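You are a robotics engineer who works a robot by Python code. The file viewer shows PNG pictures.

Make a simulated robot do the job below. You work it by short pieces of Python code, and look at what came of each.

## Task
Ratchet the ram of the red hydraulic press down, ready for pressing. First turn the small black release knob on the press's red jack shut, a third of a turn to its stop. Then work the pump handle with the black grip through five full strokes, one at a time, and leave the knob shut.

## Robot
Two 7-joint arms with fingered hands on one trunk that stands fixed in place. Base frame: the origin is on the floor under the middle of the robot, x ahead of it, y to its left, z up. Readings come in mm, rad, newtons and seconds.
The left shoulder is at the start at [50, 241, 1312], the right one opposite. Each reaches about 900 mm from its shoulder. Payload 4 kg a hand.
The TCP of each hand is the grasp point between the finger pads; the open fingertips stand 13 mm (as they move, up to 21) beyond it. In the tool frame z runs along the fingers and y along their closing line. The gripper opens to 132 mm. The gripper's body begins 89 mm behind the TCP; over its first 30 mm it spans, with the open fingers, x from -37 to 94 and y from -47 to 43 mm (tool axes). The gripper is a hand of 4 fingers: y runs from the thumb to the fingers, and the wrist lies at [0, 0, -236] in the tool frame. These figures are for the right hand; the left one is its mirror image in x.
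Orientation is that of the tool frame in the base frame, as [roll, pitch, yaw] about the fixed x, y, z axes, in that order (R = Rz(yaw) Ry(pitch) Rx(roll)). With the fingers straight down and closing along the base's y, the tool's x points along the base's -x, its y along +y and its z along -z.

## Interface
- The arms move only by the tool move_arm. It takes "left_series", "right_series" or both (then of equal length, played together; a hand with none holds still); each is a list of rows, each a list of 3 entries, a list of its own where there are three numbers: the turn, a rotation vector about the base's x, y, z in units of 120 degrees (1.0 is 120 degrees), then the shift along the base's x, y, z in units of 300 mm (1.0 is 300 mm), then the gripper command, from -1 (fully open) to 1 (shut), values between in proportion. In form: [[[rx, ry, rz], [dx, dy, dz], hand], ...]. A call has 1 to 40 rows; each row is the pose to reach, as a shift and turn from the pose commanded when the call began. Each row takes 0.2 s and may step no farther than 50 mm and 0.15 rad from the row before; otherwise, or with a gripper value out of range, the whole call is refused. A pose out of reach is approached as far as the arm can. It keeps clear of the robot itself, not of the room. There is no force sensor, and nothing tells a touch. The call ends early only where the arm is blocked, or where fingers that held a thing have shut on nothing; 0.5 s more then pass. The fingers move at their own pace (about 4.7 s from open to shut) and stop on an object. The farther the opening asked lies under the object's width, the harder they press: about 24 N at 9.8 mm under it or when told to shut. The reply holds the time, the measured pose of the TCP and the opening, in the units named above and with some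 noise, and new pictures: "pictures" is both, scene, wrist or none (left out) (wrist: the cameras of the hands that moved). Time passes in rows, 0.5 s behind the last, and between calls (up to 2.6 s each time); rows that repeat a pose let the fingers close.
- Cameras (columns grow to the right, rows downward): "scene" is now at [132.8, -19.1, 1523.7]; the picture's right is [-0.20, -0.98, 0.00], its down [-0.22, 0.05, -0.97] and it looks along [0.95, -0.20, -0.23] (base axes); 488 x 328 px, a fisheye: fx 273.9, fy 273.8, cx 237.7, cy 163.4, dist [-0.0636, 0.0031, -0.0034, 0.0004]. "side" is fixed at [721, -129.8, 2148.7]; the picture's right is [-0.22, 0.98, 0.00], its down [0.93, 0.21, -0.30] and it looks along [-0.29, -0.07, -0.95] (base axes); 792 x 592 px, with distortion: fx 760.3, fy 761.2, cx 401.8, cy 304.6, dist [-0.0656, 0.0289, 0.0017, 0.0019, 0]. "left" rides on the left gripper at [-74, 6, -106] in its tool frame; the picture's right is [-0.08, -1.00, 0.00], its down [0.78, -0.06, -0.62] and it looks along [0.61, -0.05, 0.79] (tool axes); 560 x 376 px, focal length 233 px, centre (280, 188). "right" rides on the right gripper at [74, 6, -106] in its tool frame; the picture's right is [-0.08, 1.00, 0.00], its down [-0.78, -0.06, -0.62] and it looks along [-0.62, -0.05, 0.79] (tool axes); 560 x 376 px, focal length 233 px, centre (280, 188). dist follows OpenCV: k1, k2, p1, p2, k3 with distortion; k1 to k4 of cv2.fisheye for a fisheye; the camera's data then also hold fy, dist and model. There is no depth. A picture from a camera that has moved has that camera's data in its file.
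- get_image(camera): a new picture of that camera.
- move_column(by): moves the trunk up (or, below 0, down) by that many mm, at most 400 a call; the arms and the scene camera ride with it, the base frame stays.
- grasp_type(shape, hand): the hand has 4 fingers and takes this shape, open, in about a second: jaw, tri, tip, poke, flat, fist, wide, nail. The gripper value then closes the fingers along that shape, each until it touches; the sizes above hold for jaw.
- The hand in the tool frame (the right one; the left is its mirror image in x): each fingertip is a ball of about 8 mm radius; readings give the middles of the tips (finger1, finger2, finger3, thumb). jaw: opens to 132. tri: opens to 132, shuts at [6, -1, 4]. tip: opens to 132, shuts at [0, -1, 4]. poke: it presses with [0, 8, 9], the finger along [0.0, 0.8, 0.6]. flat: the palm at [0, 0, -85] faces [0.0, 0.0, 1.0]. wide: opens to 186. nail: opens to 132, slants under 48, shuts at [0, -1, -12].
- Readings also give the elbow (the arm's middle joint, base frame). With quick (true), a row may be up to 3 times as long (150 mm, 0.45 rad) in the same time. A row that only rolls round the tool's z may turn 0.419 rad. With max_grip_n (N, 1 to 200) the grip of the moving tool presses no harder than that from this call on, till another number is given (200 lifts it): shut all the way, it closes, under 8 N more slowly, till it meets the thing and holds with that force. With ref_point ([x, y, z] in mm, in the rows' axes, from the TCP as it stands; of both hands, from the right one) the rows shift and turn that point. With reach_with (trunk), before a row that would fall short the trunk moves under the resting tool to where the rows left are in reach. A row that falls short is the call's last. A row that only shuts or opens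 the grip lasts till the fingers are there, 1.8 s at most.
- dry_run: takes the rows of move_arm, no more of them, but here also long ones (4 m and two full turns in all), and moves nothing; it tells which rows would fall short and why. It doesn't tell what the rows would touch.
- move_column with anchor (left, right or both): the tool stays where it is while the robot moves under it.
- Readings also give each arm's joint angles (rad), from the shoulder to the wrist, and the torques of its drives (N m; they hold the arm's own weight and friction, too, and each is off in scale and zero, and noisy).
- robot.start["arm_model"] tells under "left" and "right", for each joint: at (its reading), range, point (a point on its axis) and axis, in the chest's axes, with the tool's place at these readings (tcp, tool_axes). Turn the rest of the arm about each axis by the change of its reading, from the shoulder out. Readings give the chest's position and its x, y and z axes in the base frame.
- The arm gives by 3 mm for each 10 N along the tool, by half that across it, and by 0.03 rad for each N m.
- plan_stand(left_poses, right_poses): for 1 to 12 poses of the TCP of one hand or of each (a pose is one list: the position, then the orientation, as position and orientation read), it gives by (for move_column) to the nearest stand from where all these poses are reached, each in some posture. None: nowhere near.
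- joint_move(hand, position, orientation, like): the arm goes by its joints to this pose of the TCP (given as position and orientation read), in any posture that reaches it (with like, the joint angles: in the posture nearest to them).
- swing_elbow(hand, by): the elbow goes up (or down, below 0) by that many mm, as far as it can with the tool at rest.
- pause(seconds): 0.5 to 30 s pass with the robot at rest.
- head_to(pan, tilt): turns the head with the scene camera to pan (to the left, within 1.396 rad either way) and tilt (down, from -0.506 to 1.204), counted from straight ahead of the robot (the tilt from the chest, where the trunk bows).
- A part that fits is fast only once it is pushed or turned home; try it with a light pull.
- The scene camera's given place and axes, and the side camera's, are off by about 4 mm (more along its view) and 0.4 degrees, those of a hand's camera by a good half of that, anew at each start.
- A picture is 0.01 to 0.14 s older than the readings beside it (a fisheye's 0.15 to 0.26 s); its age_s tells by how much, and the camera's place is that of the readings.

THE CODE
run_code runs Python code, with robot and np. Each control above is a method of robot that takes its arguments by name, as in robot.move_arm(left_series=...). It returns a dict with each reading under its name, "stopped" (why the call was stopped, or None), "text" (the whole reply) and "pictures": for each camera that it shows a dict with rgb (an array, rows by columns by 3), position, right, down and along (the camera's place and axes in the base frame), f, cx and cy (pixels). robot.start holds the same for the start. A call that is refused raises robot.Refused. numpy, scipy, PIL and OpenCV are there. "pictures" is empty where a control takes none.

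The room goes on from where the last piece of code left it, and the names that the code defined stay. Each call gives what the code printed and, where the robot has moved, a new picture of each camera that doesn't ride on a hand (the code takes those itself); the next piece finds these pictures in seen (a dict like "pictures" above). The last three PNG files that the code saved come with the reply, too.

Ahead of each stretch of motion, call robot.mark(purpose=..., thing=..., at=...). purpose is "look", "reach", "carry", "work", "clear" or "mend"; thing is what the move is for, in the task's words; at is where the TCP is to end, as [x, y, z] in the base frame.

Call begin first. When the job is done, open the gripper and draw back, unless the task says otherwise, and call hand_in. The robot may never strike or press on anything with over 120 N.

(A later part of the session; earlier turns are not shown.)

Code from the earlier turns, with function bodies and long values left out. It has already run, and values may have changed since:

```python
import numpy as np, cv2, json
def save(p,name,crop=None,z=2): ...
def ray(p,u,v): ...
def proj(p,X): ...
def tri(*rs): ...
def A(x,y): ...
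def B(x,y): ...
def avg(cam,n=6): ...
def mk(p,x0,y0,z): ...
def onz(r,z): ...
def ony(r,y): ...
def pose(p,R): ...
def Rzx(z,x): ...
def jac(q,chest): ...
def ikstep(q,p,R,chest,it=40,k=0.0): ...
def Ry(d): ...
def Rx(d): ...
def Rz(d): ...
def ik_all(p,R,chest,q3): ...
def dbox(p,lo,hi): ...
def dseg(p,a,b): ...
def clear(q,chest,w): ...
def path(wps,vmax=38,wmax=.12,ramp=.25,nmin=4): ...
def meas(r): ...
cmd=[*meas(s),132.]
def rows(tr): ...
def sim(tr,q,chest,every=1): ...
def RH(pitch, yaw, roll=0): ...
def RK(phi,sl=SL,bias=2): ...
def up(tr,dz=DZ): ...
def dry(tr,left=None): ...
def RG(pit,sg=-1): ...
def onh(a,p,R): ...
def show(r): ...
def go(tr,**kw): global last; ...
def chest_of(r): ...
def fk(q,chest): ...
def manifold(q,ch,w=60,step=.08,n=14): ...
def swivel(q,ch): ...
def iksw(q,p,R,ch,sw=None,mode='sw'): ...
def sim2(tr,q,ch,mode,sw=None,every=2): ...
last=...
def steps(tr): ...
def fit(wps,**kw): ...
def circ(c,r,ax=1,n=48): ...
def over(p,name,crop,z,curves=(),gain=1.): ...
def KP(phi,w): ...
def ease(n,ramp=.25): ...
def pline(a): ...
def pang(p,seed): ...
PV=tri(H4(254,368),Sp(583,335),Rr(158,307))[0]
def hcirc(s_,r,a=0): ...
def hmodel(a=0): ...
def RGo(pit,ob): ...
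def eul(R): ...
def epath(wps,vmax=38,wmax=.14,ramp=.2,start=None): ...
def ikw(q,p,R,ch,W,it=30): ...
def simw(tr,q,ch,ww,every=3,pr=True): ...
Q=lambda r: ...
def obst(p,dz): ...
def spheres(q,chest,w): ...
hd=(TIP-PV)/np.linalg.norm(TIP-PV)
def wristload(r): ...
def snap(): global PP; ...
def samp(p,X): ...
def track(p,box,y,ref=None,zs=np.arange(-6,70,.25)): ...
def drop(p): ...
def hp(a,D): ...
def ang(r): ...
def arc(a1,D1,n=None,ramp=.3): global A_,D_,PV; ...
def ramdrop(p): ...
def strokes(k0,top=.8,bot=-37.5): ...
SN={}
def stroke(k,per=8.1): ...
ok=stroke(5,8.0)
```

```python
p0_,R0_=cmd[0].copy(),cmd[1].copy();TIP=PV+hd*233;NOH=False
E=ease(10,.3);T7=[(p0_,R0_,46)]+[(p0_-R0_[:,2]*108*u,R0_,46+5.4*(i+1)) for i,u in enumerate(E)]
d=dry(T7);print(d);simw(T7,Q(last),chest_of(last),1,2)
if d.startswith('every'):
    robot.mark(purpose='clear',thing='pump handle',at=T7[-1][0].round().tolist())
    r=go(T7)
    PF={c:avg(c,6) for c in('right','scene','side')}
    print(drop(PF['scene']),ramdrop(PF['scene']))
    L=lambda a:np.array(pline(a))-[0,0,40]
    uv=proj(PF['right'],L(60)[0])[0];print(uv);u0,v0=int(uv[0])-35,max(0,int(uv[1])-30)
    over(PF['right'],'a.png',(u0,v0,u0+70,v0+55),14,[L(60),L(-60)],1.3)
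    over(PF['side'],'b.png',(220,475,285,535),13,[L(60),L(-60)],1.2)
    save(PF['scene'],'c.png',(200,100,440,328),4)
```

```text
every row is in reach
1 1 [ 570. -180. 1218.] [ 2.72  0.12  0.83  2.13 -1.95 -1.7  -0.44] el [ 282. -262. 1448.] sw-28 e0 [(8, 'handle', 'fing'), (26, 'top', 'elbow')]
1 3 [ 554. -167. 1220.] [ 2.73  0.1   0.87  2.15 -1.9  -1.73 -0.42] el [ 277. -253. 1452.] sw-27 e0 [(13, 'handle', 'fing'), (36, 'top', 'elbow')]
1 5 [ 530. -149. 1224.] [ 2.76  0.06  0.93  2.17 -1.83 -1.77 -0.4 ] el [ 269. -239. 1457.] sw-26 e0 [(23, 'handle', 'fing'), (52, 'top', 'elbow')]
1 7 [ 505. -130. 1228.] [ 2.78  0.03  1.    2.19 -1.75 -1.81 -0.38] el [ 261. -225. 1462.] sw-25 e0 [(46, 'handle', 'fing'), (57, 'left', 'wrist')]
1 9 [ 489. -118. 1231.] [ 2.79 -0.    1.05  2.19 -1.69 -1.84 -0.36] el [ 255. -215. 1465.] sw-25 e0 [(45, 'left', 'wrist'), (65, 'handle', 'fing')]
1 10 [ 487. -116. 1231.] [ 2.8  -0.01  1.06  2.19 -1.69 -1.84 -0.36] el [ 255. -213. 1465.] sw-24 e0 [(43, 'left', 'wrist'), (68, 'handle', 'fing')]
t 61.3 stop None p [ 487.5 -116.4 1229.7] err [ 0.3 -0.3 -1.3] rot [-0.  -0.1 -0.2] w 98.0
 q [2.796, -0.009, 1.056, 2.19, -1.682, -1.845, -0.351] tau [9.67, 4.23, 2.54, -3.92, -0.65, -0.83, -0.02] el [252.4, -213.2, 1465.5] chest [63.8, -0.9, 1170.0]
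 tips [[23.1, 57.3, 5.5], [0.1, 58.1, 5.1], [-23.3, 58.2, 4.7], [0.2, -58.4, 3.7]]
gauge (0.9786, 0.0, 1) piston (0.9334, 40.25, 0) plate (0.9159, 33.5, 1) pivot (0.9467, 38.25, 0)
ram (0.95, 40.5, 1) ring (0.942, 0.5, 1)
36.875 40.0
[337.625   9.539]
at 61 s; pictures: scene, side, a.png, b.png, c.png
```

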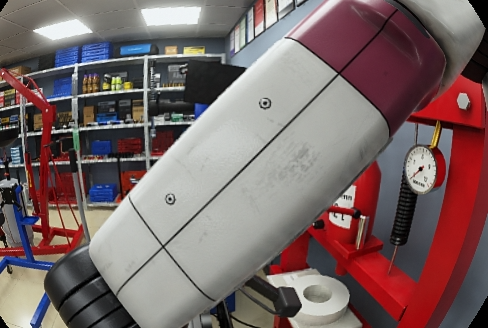

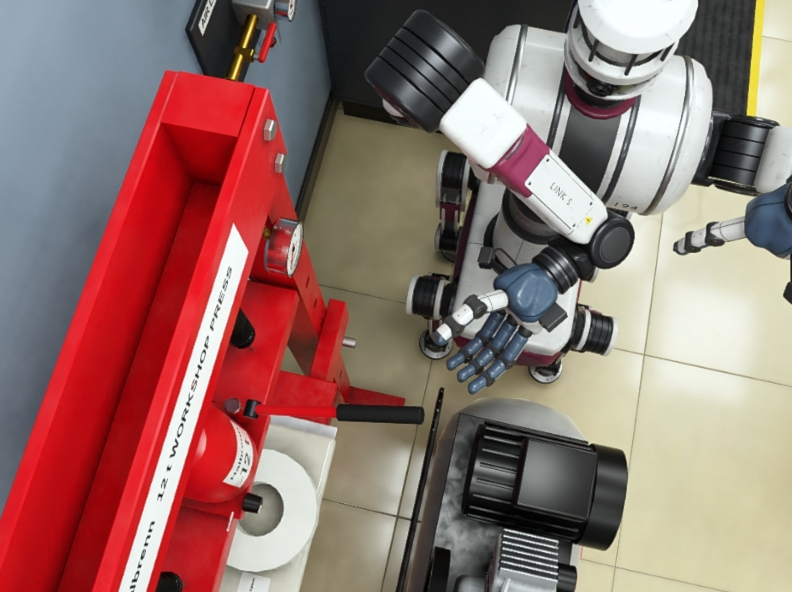

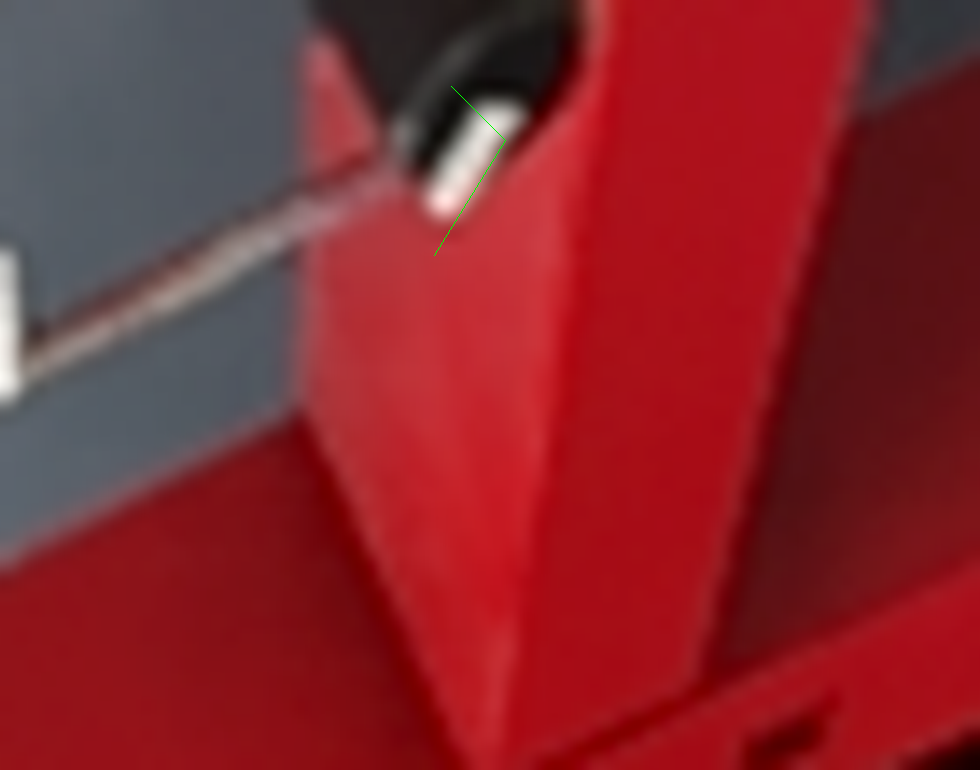

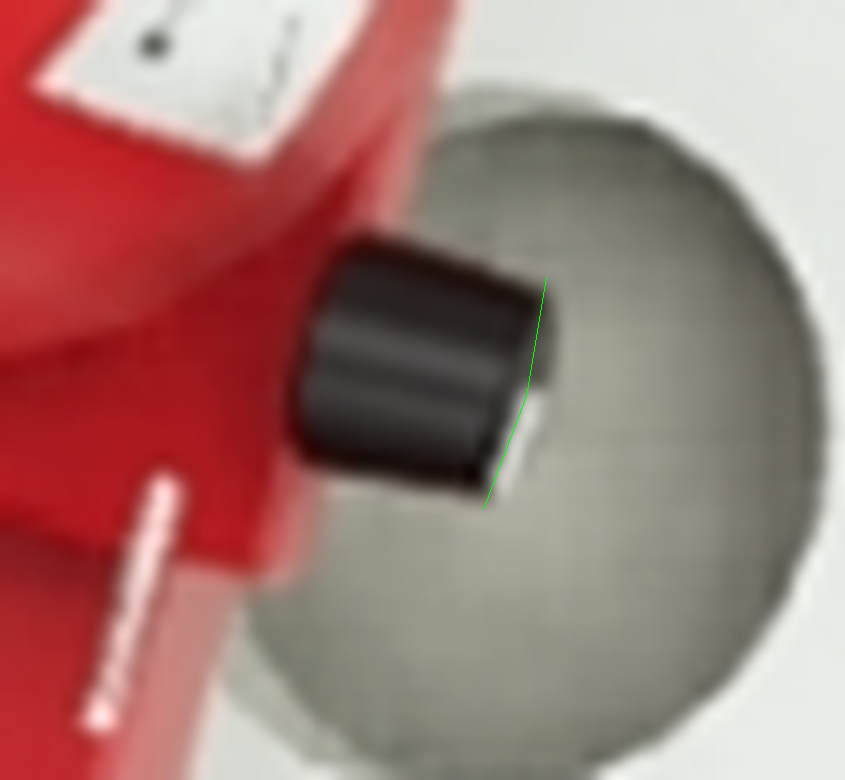

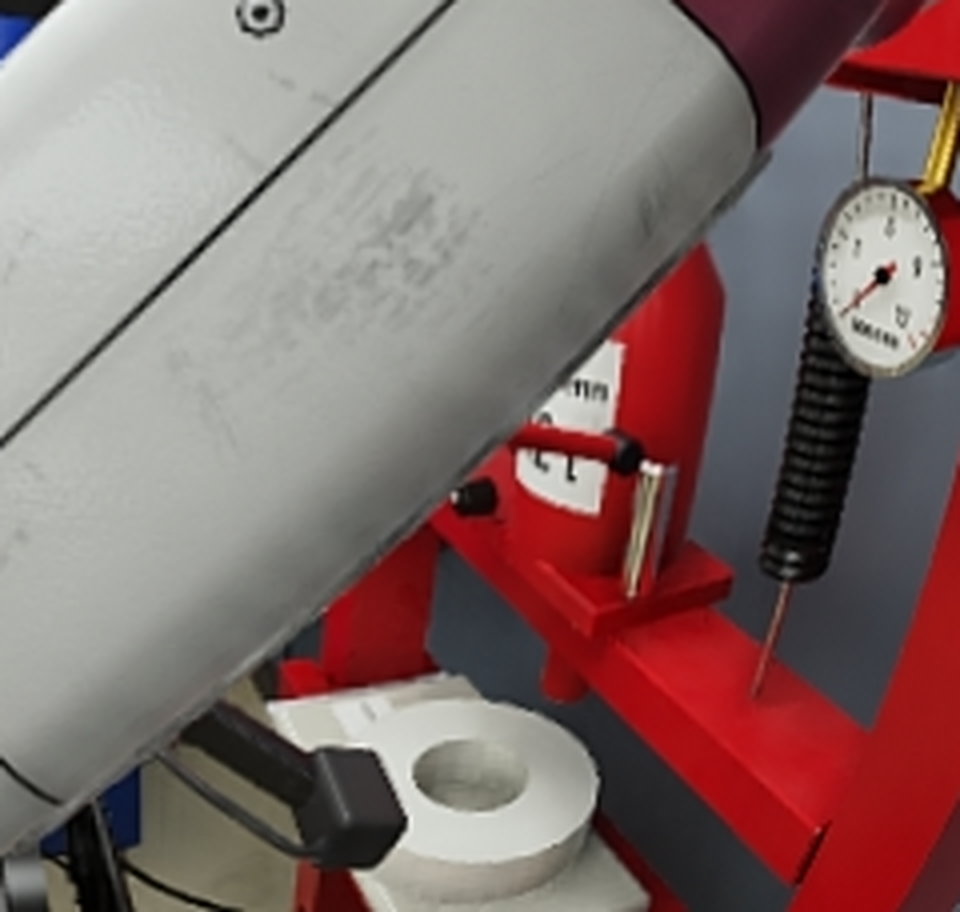

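Request:
hand_in()

```text
Handed in.
```

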